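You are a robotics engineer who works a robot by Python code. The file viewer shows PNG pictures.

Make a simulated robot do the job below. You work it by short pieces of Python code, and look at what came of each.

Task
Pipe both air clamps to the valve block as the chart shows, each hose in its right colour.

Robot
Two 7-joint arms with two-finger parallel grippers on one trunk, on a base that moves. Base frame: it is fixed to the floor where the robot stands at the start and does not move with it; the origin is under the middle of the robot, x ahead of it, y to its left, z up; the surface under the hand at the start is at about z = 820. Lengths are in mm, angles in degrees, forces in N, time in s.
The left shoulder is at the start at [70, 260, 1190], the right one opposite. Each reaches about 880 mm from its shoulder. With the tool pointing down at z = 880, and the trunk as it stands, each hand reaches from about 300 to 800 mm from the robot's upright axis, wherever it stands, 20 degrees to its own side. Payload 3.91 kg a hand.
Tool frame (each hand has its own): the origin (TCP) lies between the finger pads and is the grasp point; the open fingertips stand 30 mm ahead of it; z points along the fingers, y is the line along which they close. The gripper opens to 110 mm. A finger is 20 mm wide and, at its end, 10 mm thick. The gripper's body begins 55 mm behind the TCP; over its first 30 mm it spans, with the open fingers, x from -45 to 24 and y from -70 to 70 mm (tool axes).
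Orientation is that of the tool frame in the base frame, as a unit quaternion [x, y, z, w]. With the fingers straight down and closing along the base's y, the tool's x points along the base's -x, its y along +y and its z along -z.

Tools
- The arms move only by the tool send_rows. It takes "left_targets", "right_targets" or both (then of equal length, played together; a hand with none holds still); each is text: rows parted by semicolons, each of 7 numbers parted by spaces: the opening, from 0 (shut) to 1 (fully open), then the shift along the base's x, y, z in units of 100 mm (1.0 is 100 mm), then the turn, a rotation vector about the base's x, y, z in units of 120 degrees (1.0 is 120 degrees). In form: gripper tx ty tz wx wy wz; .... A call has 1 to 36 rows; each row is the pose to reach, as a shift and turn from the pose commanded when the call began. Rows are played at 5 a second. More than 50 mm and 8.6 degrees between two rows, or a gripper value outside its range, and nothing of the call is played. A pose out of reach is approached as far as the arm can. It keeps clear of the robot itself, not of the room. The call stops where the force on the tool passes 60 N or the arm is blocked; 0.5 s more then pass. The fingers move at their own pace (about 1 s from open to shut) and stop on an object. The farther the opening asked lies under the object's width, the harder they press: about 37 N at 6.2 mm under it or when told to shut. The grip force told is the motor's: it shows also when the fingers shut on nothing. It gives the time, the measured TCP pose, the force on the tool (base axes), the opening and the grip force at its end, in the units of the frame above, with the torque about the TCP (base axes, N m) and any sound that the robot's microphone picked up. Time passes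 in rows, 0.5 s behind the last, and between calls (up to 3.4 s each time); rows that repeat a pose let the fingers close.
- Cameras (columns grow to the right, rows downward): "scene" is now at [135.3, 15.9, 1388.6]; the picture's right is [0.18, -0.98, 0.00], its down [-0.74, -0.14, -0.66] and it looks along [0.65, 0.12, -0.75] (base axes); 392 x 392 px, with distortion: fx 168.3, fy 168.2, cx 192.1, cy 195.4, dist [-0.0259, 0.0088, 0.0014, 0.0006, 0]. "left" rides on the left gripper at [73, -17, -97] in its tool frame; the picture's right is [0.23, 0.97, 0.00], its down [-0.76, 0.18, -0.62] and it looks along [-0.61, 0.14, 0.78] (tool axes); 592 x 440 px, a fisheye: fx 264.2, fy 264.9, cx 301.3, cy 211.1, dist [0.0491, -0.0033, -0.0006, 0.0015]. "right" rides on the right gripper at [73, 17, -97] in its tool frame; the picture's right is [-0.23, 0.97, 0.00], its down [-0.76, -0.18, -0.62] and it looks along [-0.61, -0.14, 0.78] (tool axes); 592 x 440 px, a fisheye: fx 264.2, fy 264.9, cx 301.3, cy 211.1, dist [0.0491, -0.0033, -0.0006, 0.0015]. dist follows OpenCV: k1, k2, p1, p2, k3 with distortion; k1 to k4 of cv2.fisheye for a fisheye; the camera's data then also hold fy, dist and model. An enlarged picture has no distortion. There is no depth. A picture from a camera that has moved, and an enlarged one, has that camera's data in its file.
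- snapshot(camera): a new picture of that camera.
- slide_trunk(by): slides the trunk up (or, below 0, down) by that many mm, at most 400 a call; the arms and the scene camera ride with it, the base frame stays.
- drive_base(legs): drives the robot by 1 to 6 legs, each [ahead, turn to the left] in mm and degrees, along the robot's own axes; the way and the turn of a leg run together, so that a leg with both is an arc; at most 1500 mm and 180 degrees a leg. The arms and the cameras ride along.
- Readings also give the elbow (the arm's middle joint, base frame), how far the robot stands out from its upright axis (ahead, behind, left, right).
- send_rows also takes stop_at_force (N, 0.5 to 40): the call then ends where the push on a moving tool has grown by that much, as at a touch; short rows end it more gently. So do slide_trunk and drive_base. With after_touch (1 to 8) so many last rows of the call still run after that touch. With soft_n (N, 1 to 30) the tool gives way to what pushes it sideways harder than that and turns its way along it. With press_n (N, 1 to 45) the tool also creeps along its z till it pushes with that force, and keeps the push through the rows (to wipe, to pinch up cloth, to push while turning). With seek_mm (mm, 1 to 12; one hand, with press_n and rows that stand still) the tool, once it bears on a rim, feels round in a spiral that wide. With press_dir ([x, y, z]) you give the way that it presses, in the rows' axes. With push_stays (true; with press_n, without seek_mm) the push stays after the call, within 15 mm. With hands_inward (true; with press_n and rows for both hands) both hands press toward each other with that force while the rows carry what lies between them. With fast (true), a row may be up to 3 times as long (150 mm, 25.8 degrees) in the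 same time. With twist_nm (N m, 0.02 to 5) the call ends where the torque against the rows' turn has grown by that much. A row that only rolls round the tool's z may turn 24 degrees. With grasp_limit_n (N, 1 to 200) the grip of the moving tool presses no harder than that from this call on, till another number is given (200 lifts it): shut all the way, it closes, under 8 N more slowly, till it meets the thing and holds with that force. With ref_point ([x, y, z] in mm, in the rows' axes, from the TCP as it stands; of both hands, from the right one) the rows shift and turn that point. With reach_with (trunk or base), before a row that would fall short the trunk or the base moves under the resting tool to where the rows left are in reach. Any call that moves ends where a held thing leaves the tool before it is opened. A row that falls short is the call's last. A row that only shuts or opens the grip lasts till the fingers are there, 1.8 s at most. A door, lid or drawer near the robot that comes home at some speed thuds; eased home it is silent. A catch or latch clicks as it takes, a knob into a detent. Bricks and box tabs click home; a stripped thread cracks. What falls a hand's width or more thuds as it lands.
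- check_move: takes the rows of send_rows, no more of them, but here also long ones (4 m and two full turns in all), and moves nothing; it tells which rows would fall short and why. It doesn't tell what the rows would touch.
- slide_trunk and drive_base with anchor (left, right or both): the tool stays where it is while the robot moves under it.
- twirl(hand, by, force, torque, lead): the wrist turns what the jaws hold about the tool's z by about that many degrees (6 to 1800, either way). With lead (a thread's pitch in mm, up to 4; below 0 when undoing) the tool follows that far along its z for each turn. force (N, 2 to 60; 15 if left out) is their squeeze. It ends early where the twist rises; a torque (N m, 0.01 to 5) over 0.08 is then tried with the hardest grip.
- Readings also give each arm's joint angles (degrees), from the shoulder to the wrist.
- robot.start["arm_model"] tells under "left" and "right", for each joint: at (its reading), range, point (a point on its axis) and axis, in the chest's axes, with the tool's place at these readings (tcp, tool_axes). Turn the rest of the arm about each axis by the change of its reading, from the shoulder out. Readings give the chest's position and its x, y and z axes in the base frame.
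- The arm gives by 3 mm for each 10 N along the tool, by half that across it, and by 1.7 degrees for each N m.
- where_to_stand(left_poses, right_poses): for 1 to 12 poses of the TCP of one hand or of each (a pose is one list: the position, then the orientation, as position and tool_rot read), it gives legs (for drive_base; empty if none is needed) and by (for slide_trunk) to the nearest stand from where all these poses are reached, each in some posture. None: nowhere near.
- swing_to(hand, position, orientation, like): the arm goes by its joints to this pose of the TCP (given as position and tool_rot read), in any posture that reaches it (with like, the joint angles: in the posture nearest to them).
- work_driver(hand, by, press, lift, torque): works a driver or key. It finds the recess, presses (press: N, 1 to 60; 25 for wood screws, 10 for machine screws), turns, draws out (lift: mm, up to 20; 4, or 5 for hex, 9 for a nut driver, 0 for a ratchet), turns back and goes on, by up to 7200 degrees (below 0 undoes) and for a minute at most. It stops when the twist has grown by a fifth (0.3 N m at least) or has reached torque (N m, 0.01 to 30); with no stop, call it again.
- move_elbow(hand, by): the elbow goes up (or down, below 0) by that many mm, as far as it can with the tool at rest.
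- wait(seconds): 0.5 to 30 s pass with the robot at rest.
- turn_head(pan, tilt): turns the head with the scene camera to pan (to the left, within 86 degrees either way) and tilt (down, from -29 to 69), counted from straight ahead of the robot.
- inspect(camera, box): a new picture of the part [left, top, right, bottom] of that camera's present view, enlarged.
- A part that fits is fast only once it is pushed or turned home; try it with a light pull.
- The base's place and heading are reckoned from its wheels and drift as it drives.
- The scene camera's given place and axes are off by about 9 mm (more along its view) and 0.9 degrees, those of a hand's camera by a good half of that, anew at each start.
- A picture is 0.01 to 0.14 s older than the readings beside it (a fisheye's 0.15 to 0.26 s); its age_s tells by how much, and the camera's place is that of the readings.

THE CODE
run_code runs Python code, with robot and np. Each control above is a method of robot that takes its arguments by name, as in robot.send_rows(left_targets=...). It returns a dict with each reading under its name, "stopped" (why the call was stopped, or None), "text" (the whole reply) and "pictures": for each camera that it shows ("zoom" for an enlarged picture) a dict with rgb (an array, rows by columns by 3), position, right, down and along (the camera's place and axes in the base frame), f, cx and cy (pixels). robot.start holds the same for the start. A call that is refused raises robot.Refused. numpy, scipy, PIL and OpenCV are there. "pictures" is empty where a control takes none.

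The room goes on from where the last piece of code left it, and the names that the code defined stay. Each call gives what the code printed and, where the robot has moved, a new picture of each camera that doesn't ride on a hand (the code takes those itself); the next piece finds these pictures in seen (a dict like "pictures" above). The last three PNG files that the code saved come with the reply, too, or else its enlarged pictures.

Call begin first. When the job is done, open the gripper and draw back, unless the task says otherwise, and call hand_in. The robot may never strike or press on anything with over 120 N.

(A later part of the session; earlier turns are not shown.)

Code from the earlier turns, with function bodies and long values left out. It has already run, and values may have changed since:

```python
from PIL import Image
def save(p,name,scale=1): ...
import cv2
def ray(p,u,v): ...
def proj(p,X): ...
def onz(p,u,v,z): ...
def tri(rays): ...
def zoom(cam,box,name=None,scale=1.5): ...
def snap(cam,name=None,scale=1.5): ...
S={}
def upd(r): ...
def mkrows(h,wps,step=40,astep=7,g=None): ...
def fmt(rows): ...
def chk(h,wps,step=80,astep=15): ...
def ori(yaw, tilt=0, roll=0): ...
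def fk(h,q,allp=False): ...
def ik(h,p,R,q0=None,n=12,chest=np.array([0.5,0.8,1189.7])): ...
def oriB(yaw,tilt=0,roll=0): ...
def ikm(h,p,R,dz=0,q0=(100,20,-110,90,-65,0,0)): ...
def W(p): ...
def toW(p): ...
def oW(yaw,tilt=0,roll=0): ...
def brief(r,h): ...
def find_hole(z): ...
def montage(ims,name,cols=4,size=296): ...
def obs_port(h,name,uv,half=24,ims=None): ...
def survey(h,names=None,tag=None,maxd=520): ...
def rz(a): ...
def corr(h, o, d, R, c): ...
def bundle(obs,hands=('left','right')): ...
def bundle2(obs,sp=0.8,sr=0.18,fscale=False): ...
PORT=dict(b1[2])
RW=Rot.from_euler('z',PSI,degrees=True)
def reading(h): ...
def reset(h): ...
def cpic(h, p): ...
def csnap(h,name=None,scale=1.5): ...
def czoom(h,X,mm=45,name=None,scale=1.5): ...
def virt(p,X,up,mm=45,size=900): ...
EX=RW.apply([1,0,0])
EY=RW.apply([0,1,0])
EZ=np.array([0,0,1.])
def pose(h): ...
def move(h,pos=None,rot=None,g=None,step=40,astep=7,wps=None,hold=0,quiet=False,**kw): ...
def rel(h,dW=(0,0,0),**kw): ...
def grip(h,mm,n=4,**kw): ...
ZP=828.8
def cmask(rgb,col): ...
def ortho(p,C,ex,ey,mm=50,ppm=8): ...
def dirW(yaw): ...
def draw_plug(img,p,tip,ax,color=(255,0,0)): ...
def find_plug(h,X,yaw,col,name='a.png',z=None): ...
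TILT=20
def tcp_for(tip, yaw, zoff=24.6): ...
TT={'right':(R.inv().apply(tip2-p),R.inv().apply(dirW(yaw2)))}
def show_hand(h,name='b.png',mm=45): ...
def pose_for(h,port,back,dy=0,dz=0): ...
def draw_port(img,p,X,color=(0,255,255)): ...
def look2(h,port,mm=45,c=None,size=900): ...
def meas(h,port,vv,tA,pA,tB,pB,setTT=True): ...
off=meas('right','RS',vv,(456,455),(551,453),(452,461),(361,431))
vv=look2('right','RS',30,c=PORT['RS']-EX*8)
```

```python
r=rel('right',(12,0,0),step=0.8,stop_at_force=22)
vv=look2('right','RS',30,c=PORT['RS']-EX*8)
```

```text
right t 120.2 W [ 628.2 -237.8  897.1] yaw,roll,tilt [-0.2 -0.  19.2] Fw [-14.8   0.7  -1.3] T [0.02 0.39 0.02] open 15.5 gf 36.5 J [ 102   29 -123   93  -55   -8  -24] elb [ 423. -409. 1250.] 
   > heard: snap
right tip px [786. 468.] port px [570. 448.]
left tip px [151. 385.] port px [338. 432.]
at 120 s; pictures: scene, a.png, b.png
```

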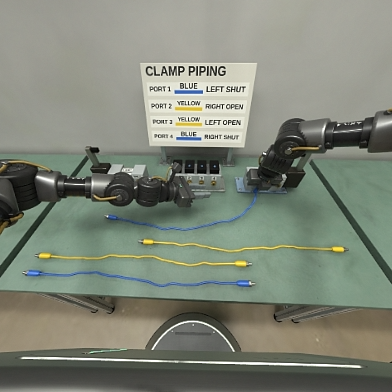

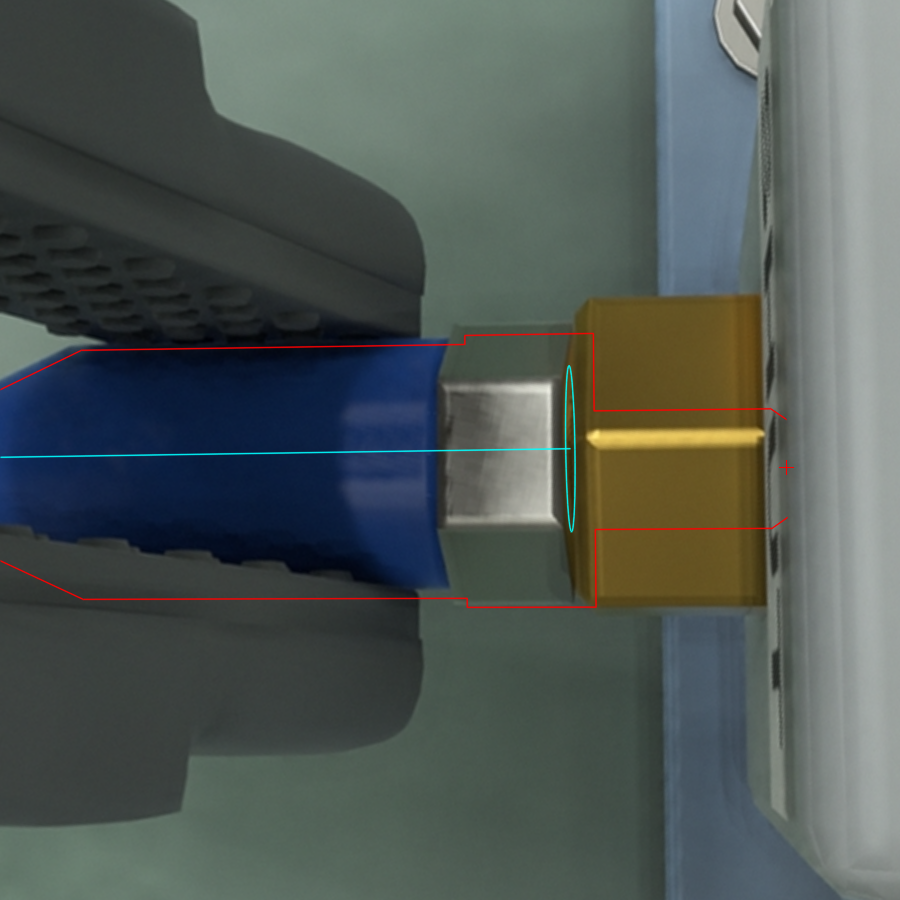

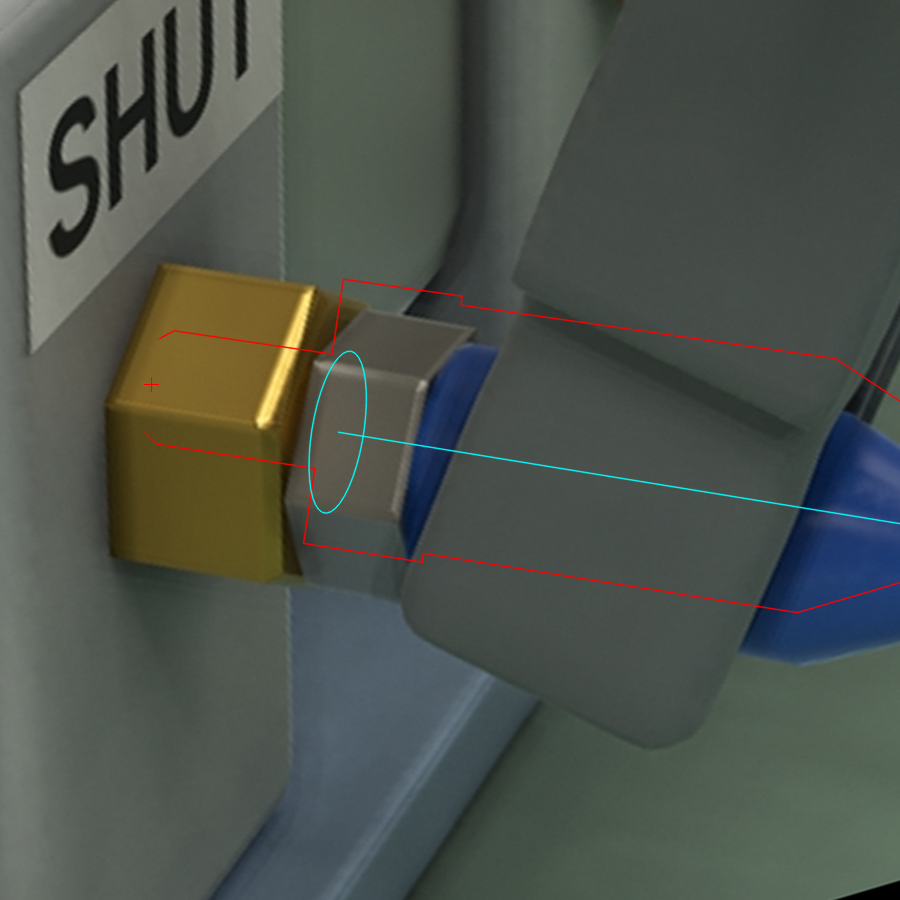

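```python
r=rel('right',(-4.5,0,0),step=1.5,hold=2)
r=rel('right',(-2.5,0,0),step=0.8,hold=3)
vv=look2('right','RS',30,c=PORT['RS']-EX*8)
```

```text
right t 121.3 W [ 628.  -237.7  896.9] yaw,roll,tilt [-0.3 -0.  19.5] Fw [-4.4 -1.3 -2.7] T [-0.06  0.26 -0.04] open 15.5 gf 37.3 J [ 102   29 -123   94  -55   -9  -24] elb [ 421. -406. 1253.] 
right t 122.8 W [ 627.8 -237.7  896.7] yaw,roll,tilt [-0.4 -0.1 20.1] Fw [ 2.7 -1.2 -2.5] T [-0.02  0.11 -0.05] open 15.5 gf 37.0 J [ 102   29 -122   95  -55  -10  -24] elb [ 421. -412. 1249.] 
right tip px [785. 470.] port px [570. 449.]
left tip px [153. 383.] port px [337. 432.]
at 123 s; pictures: scene, a.png, b.png
```

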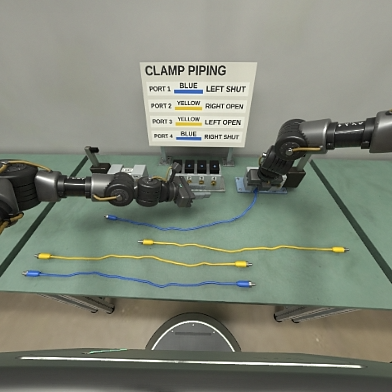

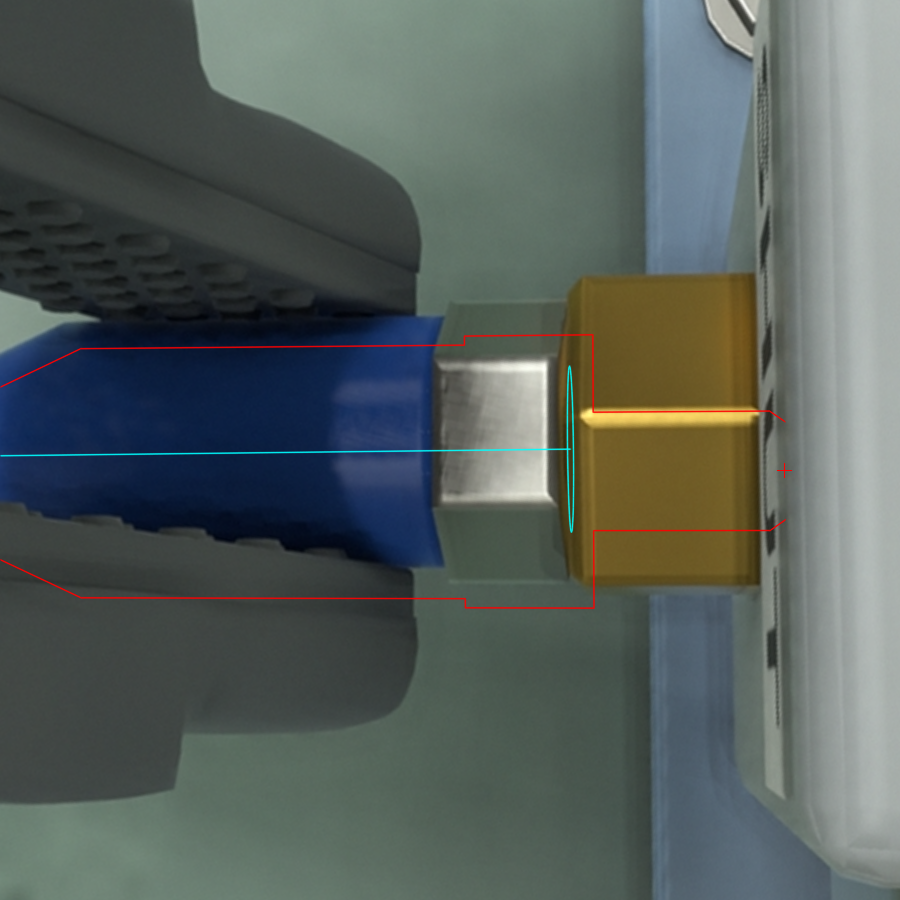

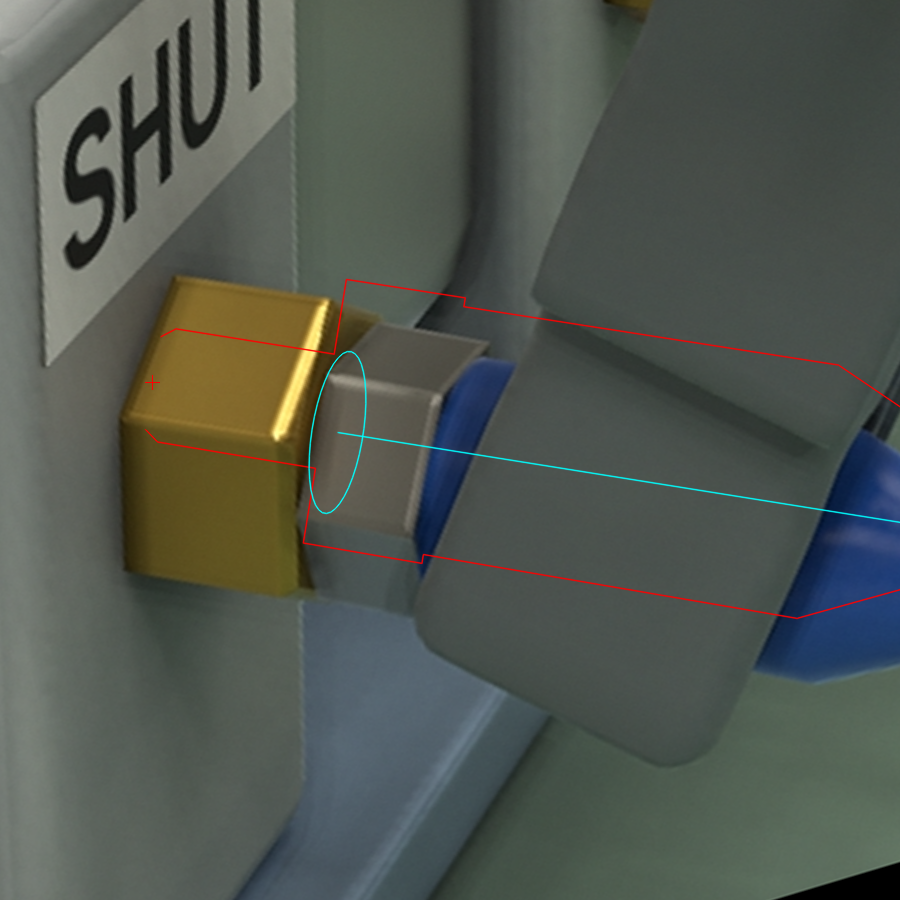

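```python
r=rel('right',(-1.6,0,0),step=0.8,hold=3)
r=rel('right',(2.5,0,0),step=1.3,hold=1)
def release(h,mm=32):
    grip(h,mm,4); p,R=pose(h); move(h,p-R.apply([0,0,60]),None,step=15)
release('right')
z=czoom('left',PORT['RS']-EX*20,55); save(virt(z,PORT['RS']-EX*20,EZ,50,700),'a.png')
move('right',W([520,-300,1020]),oW(0,20))
```

```text
right t 123.9 W [ 627.7 -237.7  896.6] yaw,roll,tilt [-0.4  0.  20.1] Fw [ 4.3 -1.4 -2. ] T [ 0.04  0.04 -0.01] open 15.5 gf 37.3 J [ 102   29 -122   95  -55  -10  -24] elb [ 422. -415. 1251.] 
right t 124.8 W [ 627.7 -237.8  896.7] yaw,roll,tilt [-0.2 -0.  20.1] Fw [ 0.1 -0.2 -1.9] T [-0.01  0.11 -0.04] open 15.5 gf 36.6 J [ 102   29 -122   95  -55  -10  -24] elb [ 418. -412. 1250.] 
right t 125.9 W [ 628.1 -237.7  897.5] yaw,roll,tilt [-0.2 -0.  20.1] Fw [ 0.5  0.1 -0.2] T [0.02 0.   0.  ] open 32.4 gf 0.0 J [ 102   29 -122   94  -55  -10  -24] elb [ 419. -412. 1252.] 
right t 127.4 W [ 607.1 -237.8  954.5] yaw,roll,tilt [-0.2 -0.  20.1] Fw [-0.3  0.1  0.6] T [0.   0.   0.01] open 32.4 gf 0.1 J [ 109   31 -120  102  -61   -7  -20] elb [ 406. -424. 1290.] 
right t 128.7 W [ 518.5 -297.4 1018.3] yaw,roll,tilt [-0.1  0.1 20.2] Fw [0.4 0.7 0.1] T [0.01 0.02 0.  ] open 32.4 gf 0.2 J [ 122   45 -120  123  -68   -5  -14] elb [ 332. -505. 1328.]
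at 129 s; pictures: scene, a.png
```

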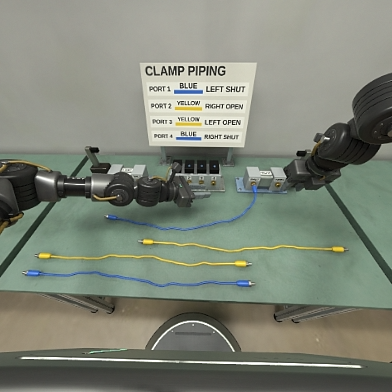

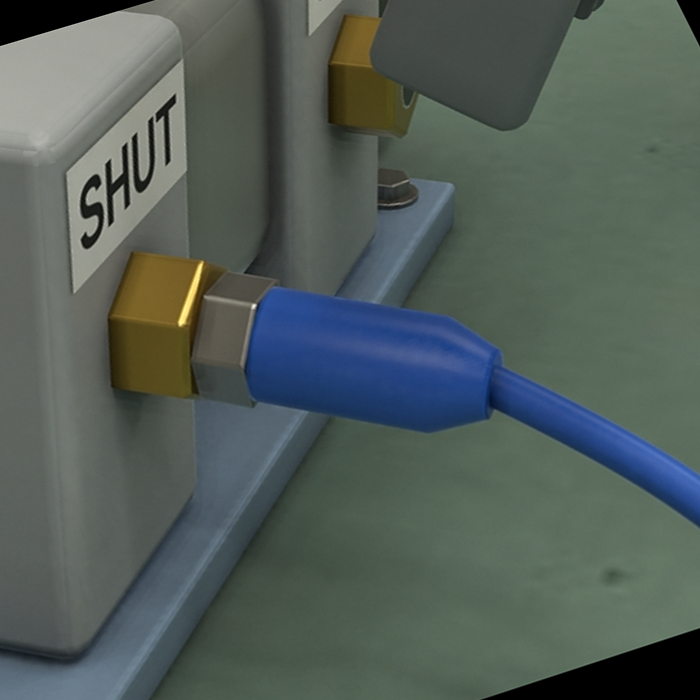

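```python
sc=snap('scene'); X=onz(sc,111,216,ZP); print(toW(X)); X2=onz(sc,125,220,ZP); print(toW(X2))
print(ikm('left',np.array([628,-79,897.]),oriB(-1.3,20)))
move('left',wps=[(W([520,150,1000]),oW(-20,35))],g=0.45,step=30)
move('left',wps=[(W([505,290,930]),oW(75,20))],step=30,hold=1)
p=csnap('left','b.png')
tip,yaw=find_plug('left',X,72,'b')
```

```text
[523.78 343.33 828.8 ]
[505.97 280.05 828.8 ]
(np.float64(0.0), array([  93.,  -17., -110.,   52.,  -68.,   -4.,  -20.]))
left t 130.9 W [ 519.4  150.  1002.7] yaw,roll,tilt [-20.   -0.2  35.1] Fw [-0.3 -0.3  1.2] T [ 0.02 -0.01 -0.02] open 50.0 gf 0.0 J [ 112   28 -113  128  -60  -26  -15] elb [ 388.  420. 1312.] 
left t 134.2 W [504.3 289.4 928.7] yaw,roll,tilt [74.9  0.1 19.9] Fw [0.5 0.2 0. ] T [ 0.03 -0.01  0.03] open 50.0 gf 0.1 J [ 111   21 -128  110  -74    1   66] elb [ 404.  383. 1308.] 
plug tip W [509.6 372.9 828.8] yaw 81.3 width 16.8 front [16.6 16.8]
at 134 s; pictures: scene, b.png, a.png
```

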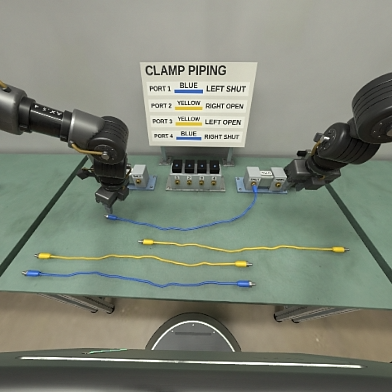

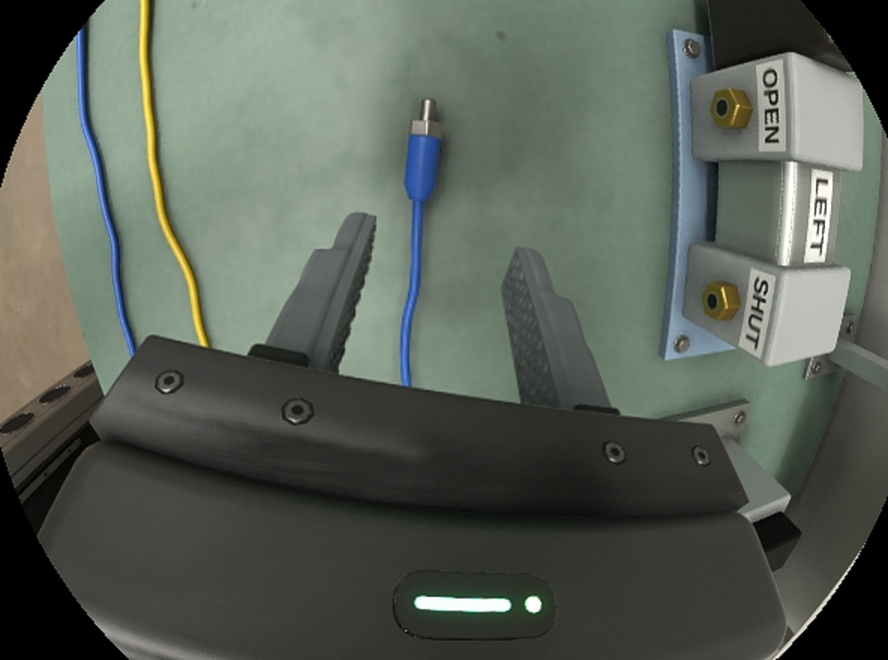

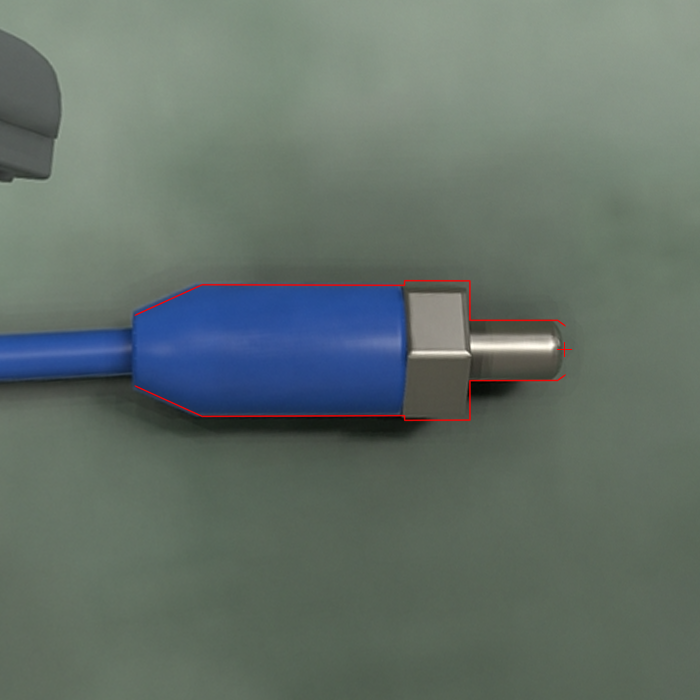

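```python
def pick(h,tip,yaw,col,op=42,close=True):
    P,R=tcp_for(tip,yaw)
    move(h,P+[0,0,30],R,g=op/110,step=25,hold=2,quiet=True)
    tip,yaw=find_plug(h,tip-dirW(yaw)*34,yaw,col,'a.png')
    P,R=tcp_for(tip,yaw)
    move(h,P+[0,0,5],R,step=12,hold=1,quiet=True)
    r=rel(h,(0,0,-10),step=0.8,stop_at_force=3)
    if close:
        rel(h,(0,0,0.3),quiet=True)
        grip(h,0,5)
        p,R=pose(h); TT[h]=(R.inv().apply(tip-p),np.array([np.cos(np.radians(TILT)),0,np.sin(np.radians(TILT))])); print('TT',TT[h][0])
        TT[h][0][1]=0
        rel(h,(0,0,40),step=15,hold=1)
        show_hand(h,'b.png')
    return tip,yaw
tip,yaw=pick('left',tip,yaw,'b')
```

```text
plug tip W [512.3 369.5 828.8] yaw 79.9 width 16.5 front [16.8 17. ]
left t 139.3 W [505.2 328.6 852.1] yaw,roll,tilt [79.9 -0.2 20.4] Fw [-0.1  0.2 -0.3] T [0.02 0.04 0.  ] open 41.8 gf 0.0 J [ 102   24 -132  104  -70   -6   65] elb [ 411.  404. 1246.] STOP: stopped in row 12 (left hand): the force on the tool changed by as much as was asked; the commanded pose now lies on the row's line, as far along as the tool got
   > stopped in row 12 (left hand): the force on the tool changed by as much as was asked; the commanded pose now lies on the row's line, as far along as the tool got
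left t 141.5 W [504.2 327.4 852.2] yaw,roll,tilt [80.1 -0.2 20.5] Fw [ 0.3 -0.4 -0.1] T [-0.01 -0.01  0.02] open 15.2 gf 37.5 J [ 102   24 -132  104  -70   -6   65] elb [ 412.  404. 1248.] 
TT [31.98  0.67 36.9 ]
left t 142.7 W [504.8 328.4 892.9] yaw,roll,tilt [80.1 -0.2 20.5] Fw [ 1.4 -0.1 -0.3] T [-0.03 -0.02 -0.04] open 15.2 gf 37.3 J [ 106   26 -130  107  -73   -3   66] elb [ 403.  413. 1273.]
at 143 s; pictures: scene, a.png, b.png
```

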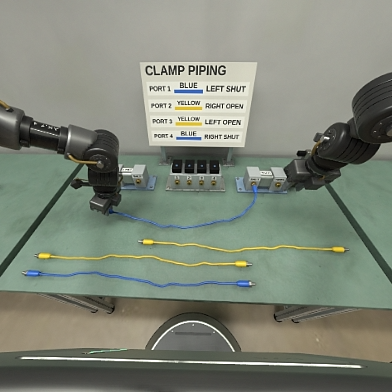

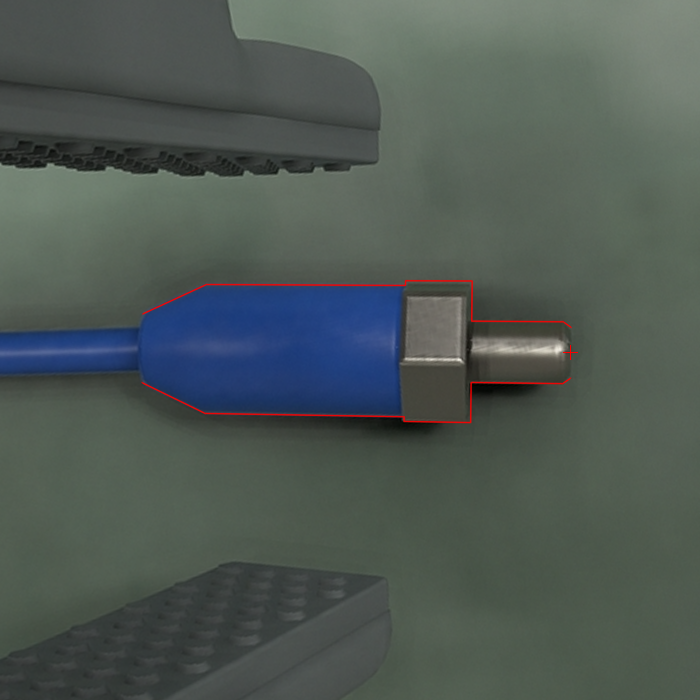

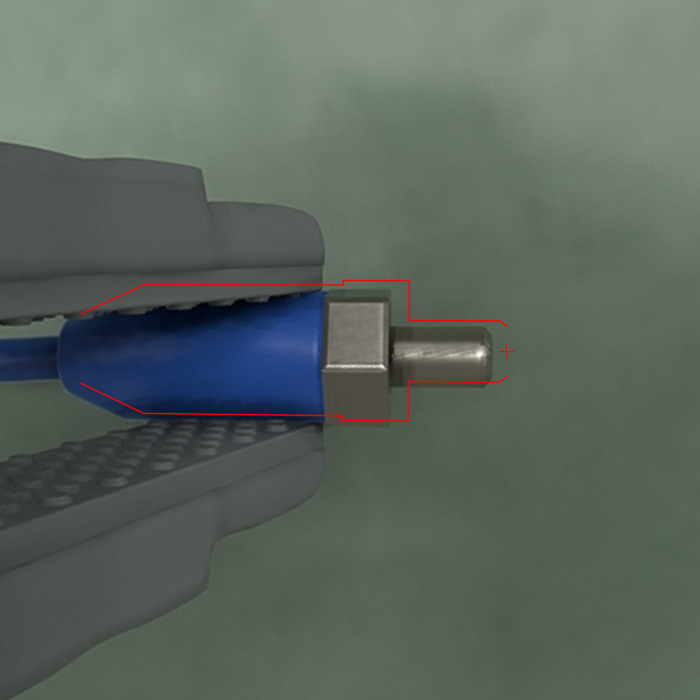

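```python
TT['left'][0][:]=[30.2,-0.6,36.3]
move('left',wps=[(W([520,260,1000]),oW(65,20)),(W([550,120,1060]),oW(35,20))],step=20,astep=5)
zoom('scene',[60,130,330,320],'a.png',2)
move('left',wps=[(W([570,-10,1060]),oW(10,20))],step=20,astep=5)
_=zoom('scene',[60,130,330,320],'b.png',2)
```

```text
left t 146.4 W [ 550.   120.1 1058. ] yaw,roll,tilt [35.   0.  19.6] Fw [-0.8  0.5 -0.2] T [-0.02  0.   -0.01] open 15.2 gf 37.2 J [ 125    4 -120  100  -69   14   34] elb [ 387.  268. 1399.] 
left t 148.4 W [ 571.5  -10.9 1060.4] yaw,roll,tilt [ 9.8 -0.5 20.2] Fw [-1.2 -0.7 -0.7] T [-0.01 -0.02 -0.02] open 15.2 gf 37.0 J [ 124  -10 -119   86  -62   16   13] elb [ 380.  179. 1387.]
at 148 s; pictures: scene, a.png, b.png
```

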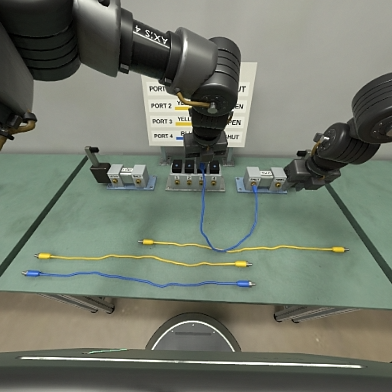

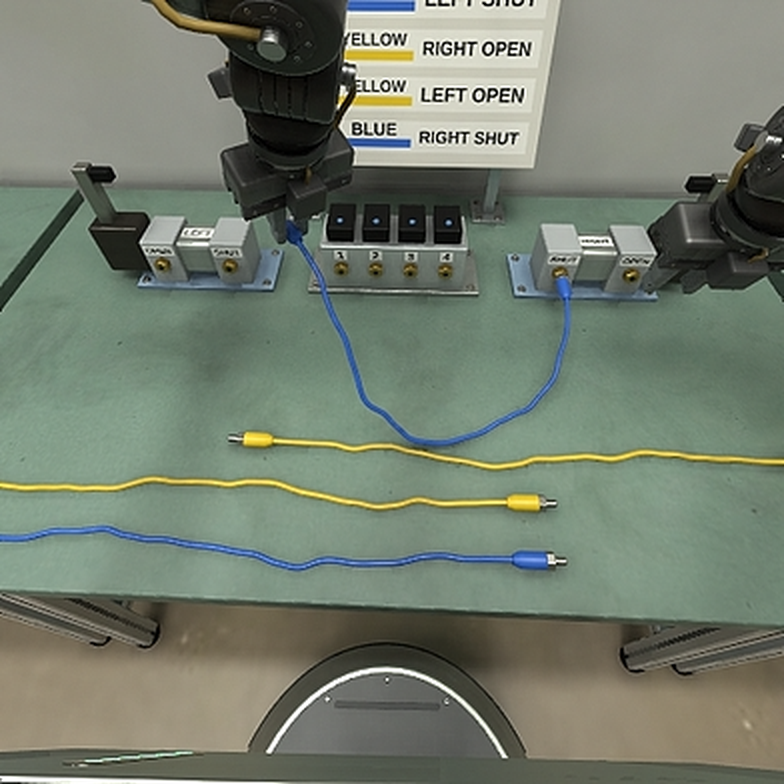

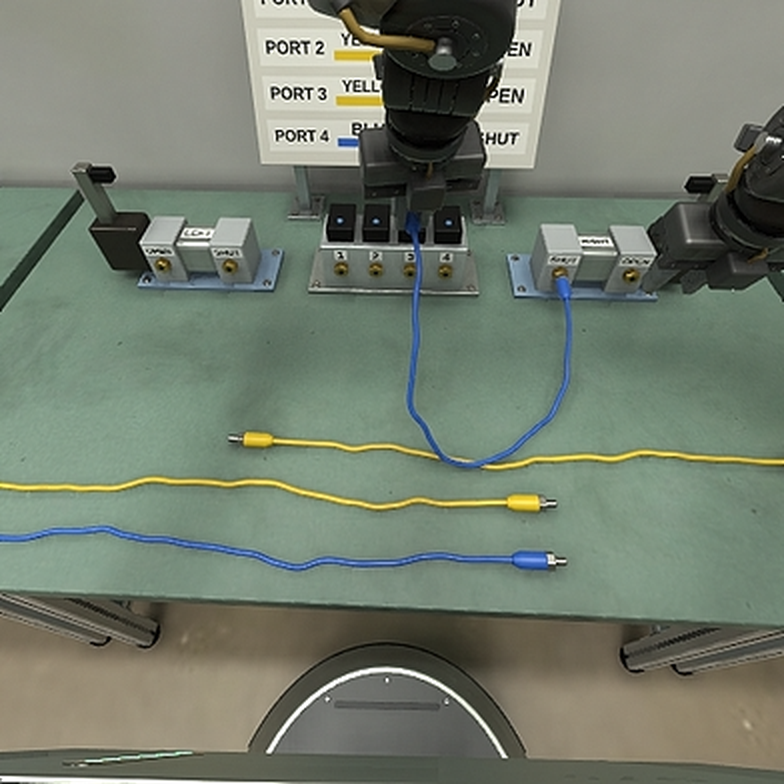

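```python
move('left',wps=[(W([590,10,980]),oW(5,20)),(W([592,10,905]),oW(3,20))],step=12,astep=5)
zoom('scene',[120,150,300,310],'c.png',2)
P,R=pose_for('left','P4',22); print(toW(P))
move('left',P,R,step=12,astep=5)
chk('right',[(W([530,-330,1000]),oW(35,45)),(W([570,-270,950]),oW(62,65))])
```

```text
left t 151.8 W [591.7  10.8 905.2] yaw,roll,tilt [ 3.   0.7 20. ] Fw [ 0.  -0.2 -0.4] T [-0.03  0.01 -0.02] open 15.2 gf 37.3 J [ 105   -8 -125   83  -56   -1    3] elb [ 430.  191. 1275.] 
[594.17 -68.77 899.03]
left t 153.8 W [593.9 -68.9 900.1] yaw,roll,tilt [ 0.3 -0.  19.7] Fw [1.  1.1 0. ] T [-0.03  0.01 -0.01] open 15.2 gf 36.6 J [ 100  -17 -119   67  -62    1   -4] elb [ 419.  135. 1238.] 
every row is in reach
at 154 s; pictures: scene, c.png
```

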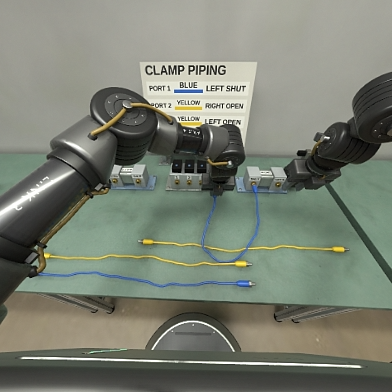

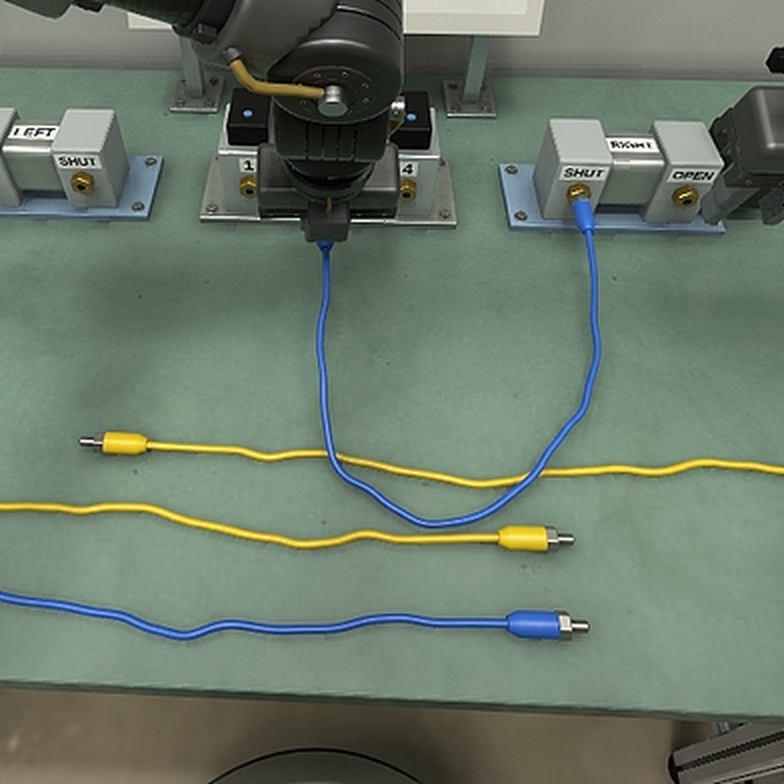

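```python
move('right',wps=[(W([530,-330,1000]),oW(35,45)),(W([560,-290,950]),oW(62,65))],step=30,hold=1)
vv=look2('left','P4',35)
```

```text
right t 156.8 W [ 559.  -292.2  949.4] yaw,roll,tilt [61.9 -0.1 65.2] Fw [-0.5  0.2 -0.4] T [ 0.01  0.01 -0.01] open 32.4 gf 0.0 J [  88   68 -116  105   -2   20 -109] elb [ 251. -597. 1178.] 
left tip px [356. 450.] port px [643. 448.]
right tip px [359. 459.] port px [635. 425.]
at 157 s; pictures: scene, a.png, b.png
```

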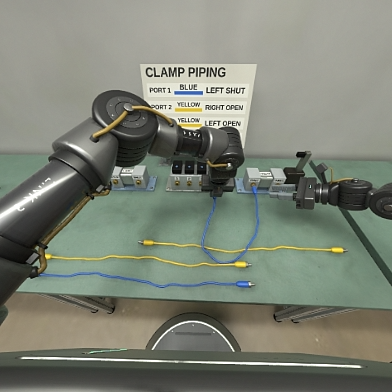

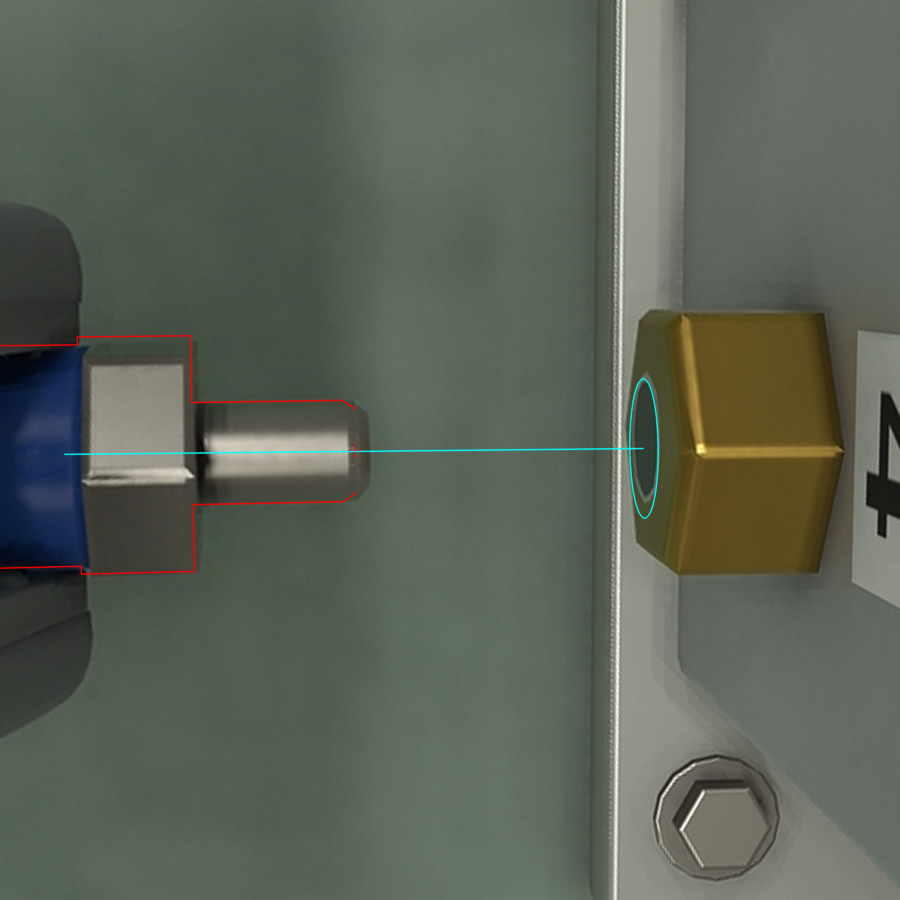

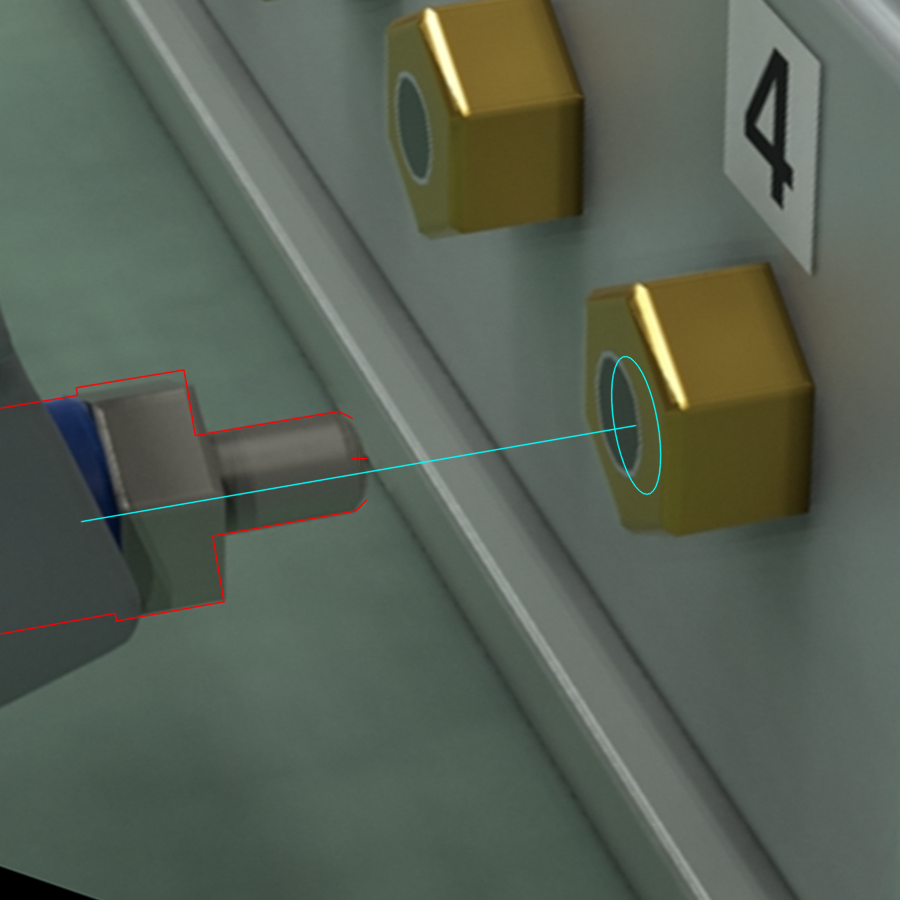

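```python
off=meas('left','P4',vv,(368,450),(645,437),(357,460),(620,414))
rel('left',np.array([-5,0,0])-off,step=6,hold=2)
vv=look2('left','P4',30)
```

```text
tip - port (W) [-21.92  -0.76   0.42] res [0.02 0.02] tip in tool [30.7  0.3 37.3]
left t 158.0 W [610.4 -68.4 898.5] yaw,roll,tilt [ 0.3 -0.  19.7] Fw [-0.1  0.2 -0.7] T [ 0.02 -0.03 -0.04] open 15.2 gf 37.1 J [  98  -18 -120   61  -61    3   -8] elb [ 418.  123. 1230.] 
left tip px [472. 452.] port px [548. 447.]
right tip px [472. 457.] port px [540. 422.]
at 158 s; pictures: scene, a.png, b.png
```

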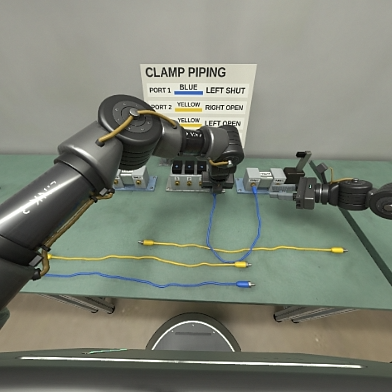

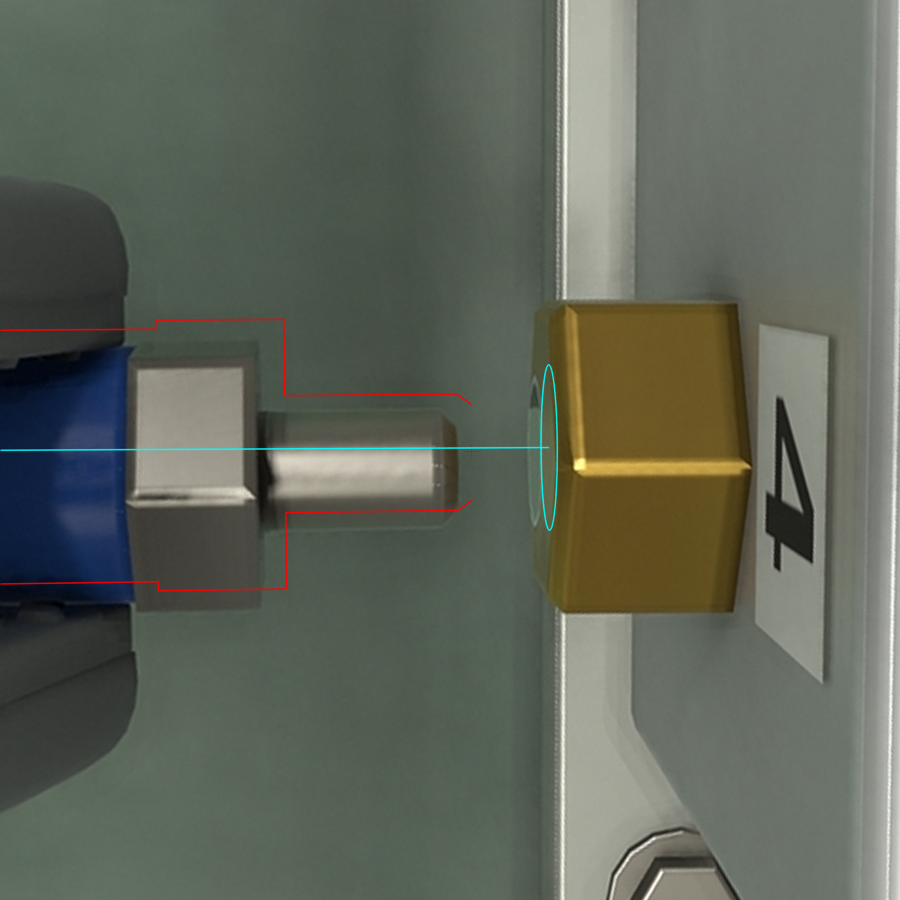

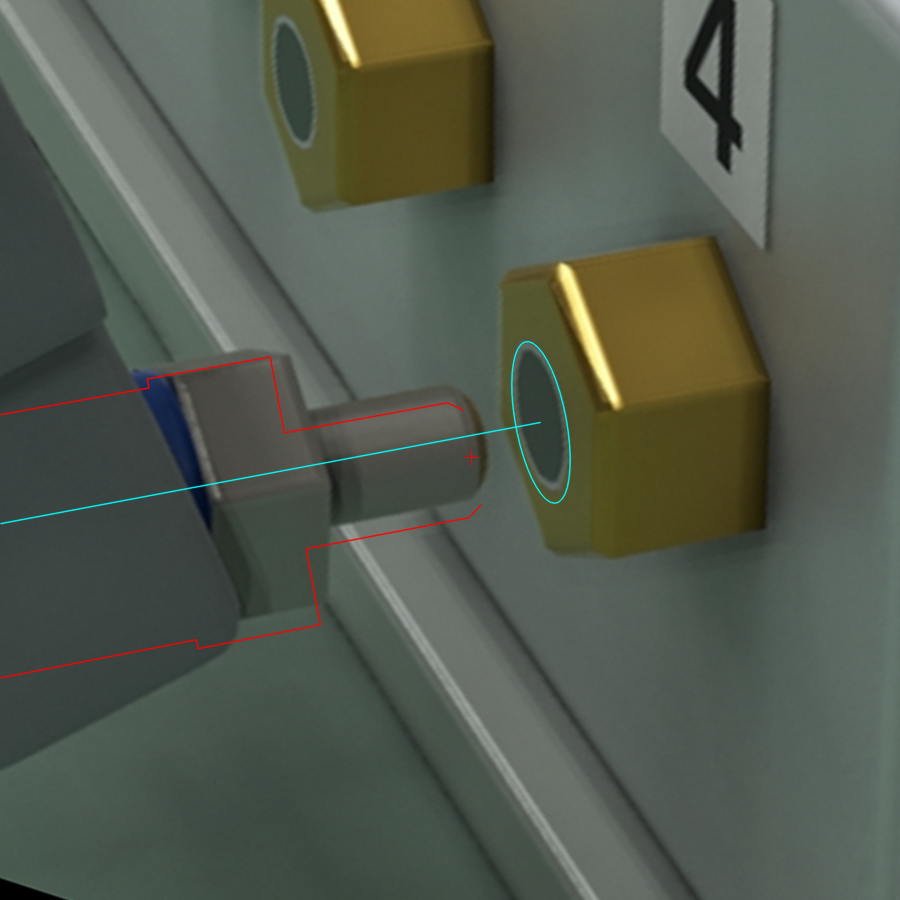

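```python
def insert(h,port,off):
    x0=toW(pose(h)[0])[0]-off[0]     # TCP x with the tip at the port face
    rel(h,np.array([-3,0,0])-off,step=3,hold=1,quiet=True)
    r=rel(h,(17,0,0),step=0.8,stop_at_force=8)
    d=toW(pose(h)[0])[0]-x0; print('depth %.1f'%d)
    if d<3.5: print('NOT IN'); return False
    r=rel(h,(13,0,0),step=0.8,stop_at_force=22)
    print('depth %.1f'%(toW(pose(h)[0])[0]-x0))
    return True
off=meas('left','P4',vv,(457,466),(534,452),(476,439),(540,416))
insert('left','P4',off)
vv=look2('left','P4',30,c=PORT['P4']-EX*8)
```

```text
tip - port (W) [-5.02 -0.96 -0.23] res [0.1 0.1] tip in tool [31.1  0.9 36.1]
left t 163.2 W [624.2 -67.5 899. ] yaw,roll,tilt [-0.2 -0.1 19.6] Fw [-2.4 -2.1 -0.9] T [-0.    0.06 -0.06] open 15.2 gf 36.6 J [  98  -19 -122   57  -60    5  -11] elb [ 415.  123. 1229.] STOP: stopped in row 21 (left hand): the force on the tool changed by as much as was asked; the commanded pose now lies on the row's line, as far along as the tool got
   > stopped in row 21 (left hand): the force on the tool changed by as much as was asked; the commanded pose now lies on the row's line, as far along as the tool got
depth 8.7
left t 166.9 W [628.9 -67.9 899.2] yaw,roll,tilt [ 0. -0. 19.] Fw [-15.9   1.2  -0.3] T [0.05 0.27 0.  ] open 15.2 gf 36.9 J [  97  -20 -122   53  -60    8  -13] elb [ 413.  114. 1225.] 
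   > heard: snap
depth 13.5
left tip px [771. 463.] port px [570. 451.]
right tip px [746. 400.] port px [562. 429.]
at 167 s; pictures: scene, a.png, b.png
```

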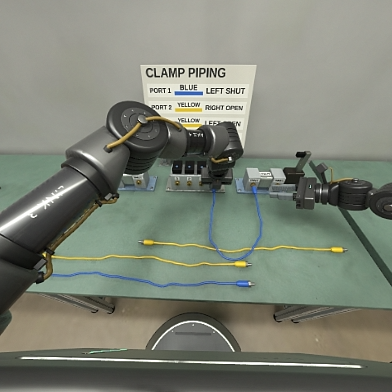

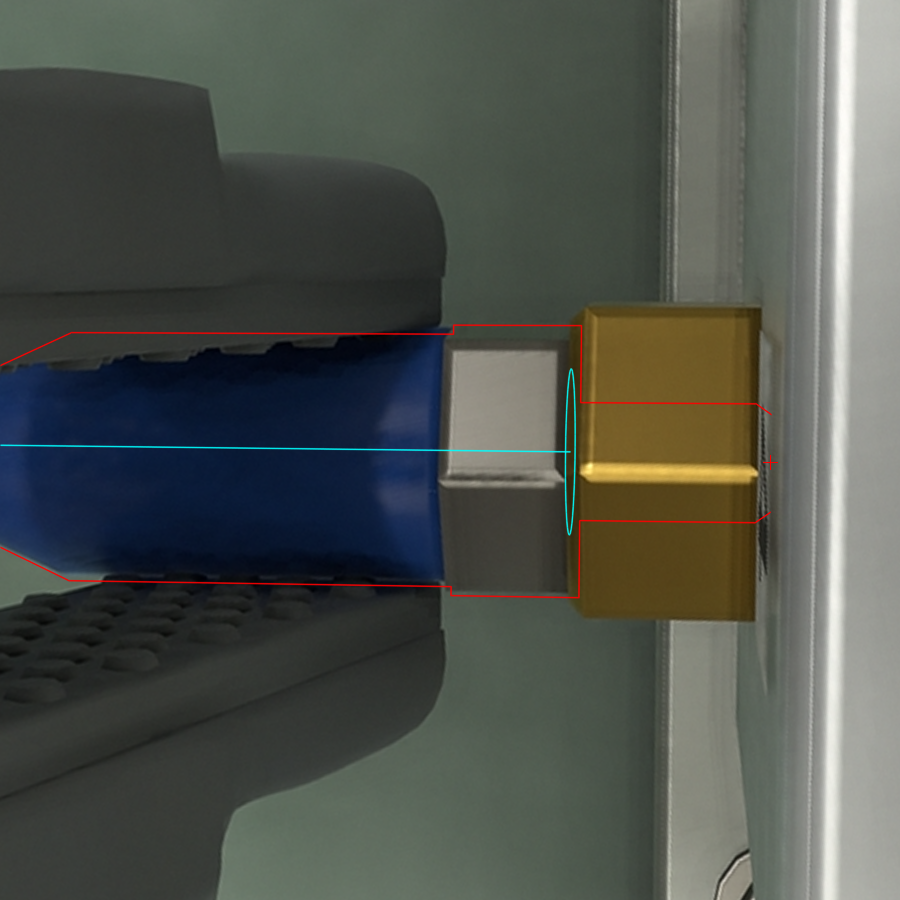

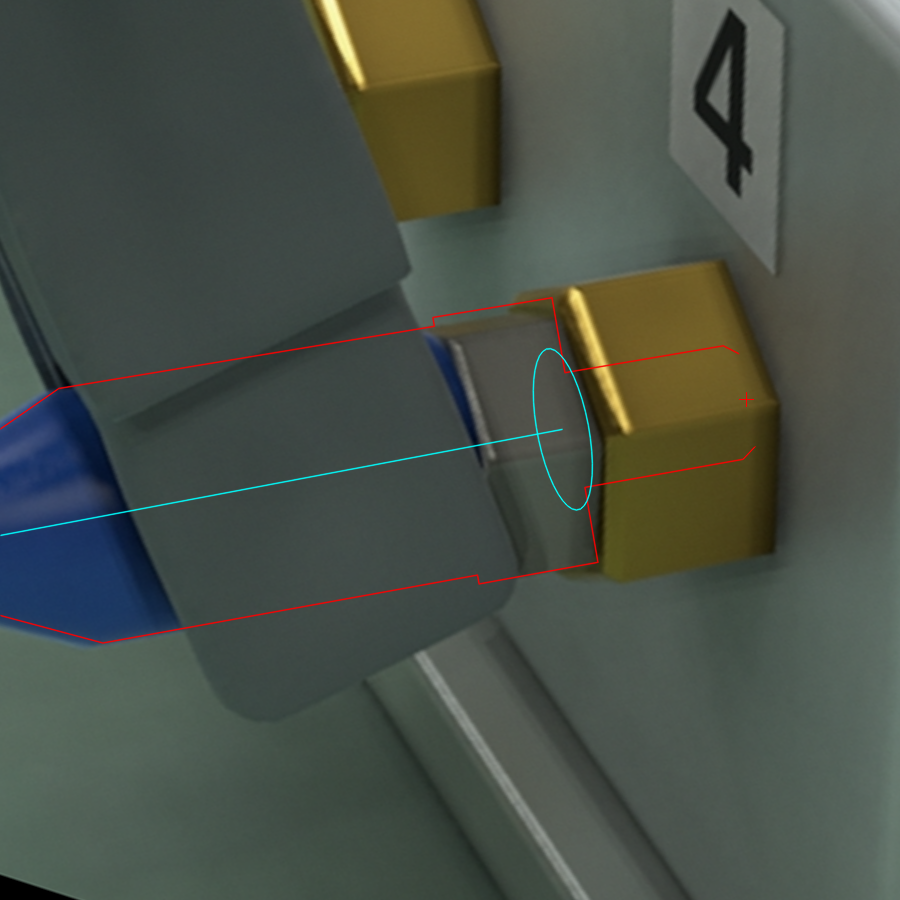

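```python
def fx(h): return RW.inv().apply(S[h+'_force'])[0]
def pulltest(h):
    x0=toW(pose(h)[0])[0]
    rel(h,(max(-9,fx(h)/2.5),0,0),step=1.5,hold=3,quiet=True); tot=0
    for i in range(4):
        if fx(h)>4.5: break
        rel(h,(-1.3,0,0),step=1.3,hold=3,quiet=True); tot+=1.3
    f=fx(h); dx=toW(pose(h)[0])[0]-x0; print('pull %.1f N, hand moved %.1f mm'%(f,dx))
    rel(h,(max(0,f)/2.5,0,0),step=1.5,hold=1,quiet=True)
    return f>3.5 and dx>-3
if pulltest('left'):
    release('left')
    z=czoom('right',PORT['P4']-EX*20,55); save(virt(z,PORT['P4']-EX*20,EZ,50,700),'a.png')
    move('right',wps=[(W([520,-340,1020]),oW(20,35)),(W([480,-380,1030]),oW(0,20))],step=30)
    move('left',wps=[(W([560,0,1000]),oW(0,20)),(W([480,250,1030]),oW(30,20))],step=30)
    _=zoom('scene',[100,130,360,320],'b.png',2)
```

```text
pull 7.6 N, hand moved 0.8 mm
left t 175.1 W [629.6 -66.9 898.6] yaw,roll,tilt [ 0.4 -0.1 19.8] Fw [0.9 1.4 0.3] T [-0.01  0.03  0.02] open 32.6 gf 0.0 J [  97  -19 -122   55  -60    5  -12] elb [ 417.  120. 1228.] 
left t 176.4 W [608.3 -66.7 957.1] yaw,roll,tilt [ 0.4 -0.1 20. ] Fw [-0.9  0.8  0.6] T [-0.   -0.01  0.01] open 32.6 gf 0.0 J [ 104  -16 -116   65  -65    5   -7] elb [ 416.  137. 1272.] 
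right t 179.2 W [ 480.1 -380.6 1029.3] yaw,roll,tilt [-0.1 -0.  20.1] Fw [ 0.3 -0.2  0. ] T [-0.01  0.01 -0.02] open 32.4 gf 0.1 J [ 124   62 -117  128  -75   -4  -24] elb [ 262. -572. 1304.] 
left t 182.3 W [ 481.2  251.9 1028.8] yaw,roll,tilt [29.8 -0.2 20. ] Fw [0.1 0.1 0.2] T [ 0.02 -0.03 -0.02] open 32.6 gf 0.2 J [ 124   26 -121  127  -72   -1   34] elb [ 361.  412. 1383.]
at 182 s; pictures: scene, a.png, b.png
```

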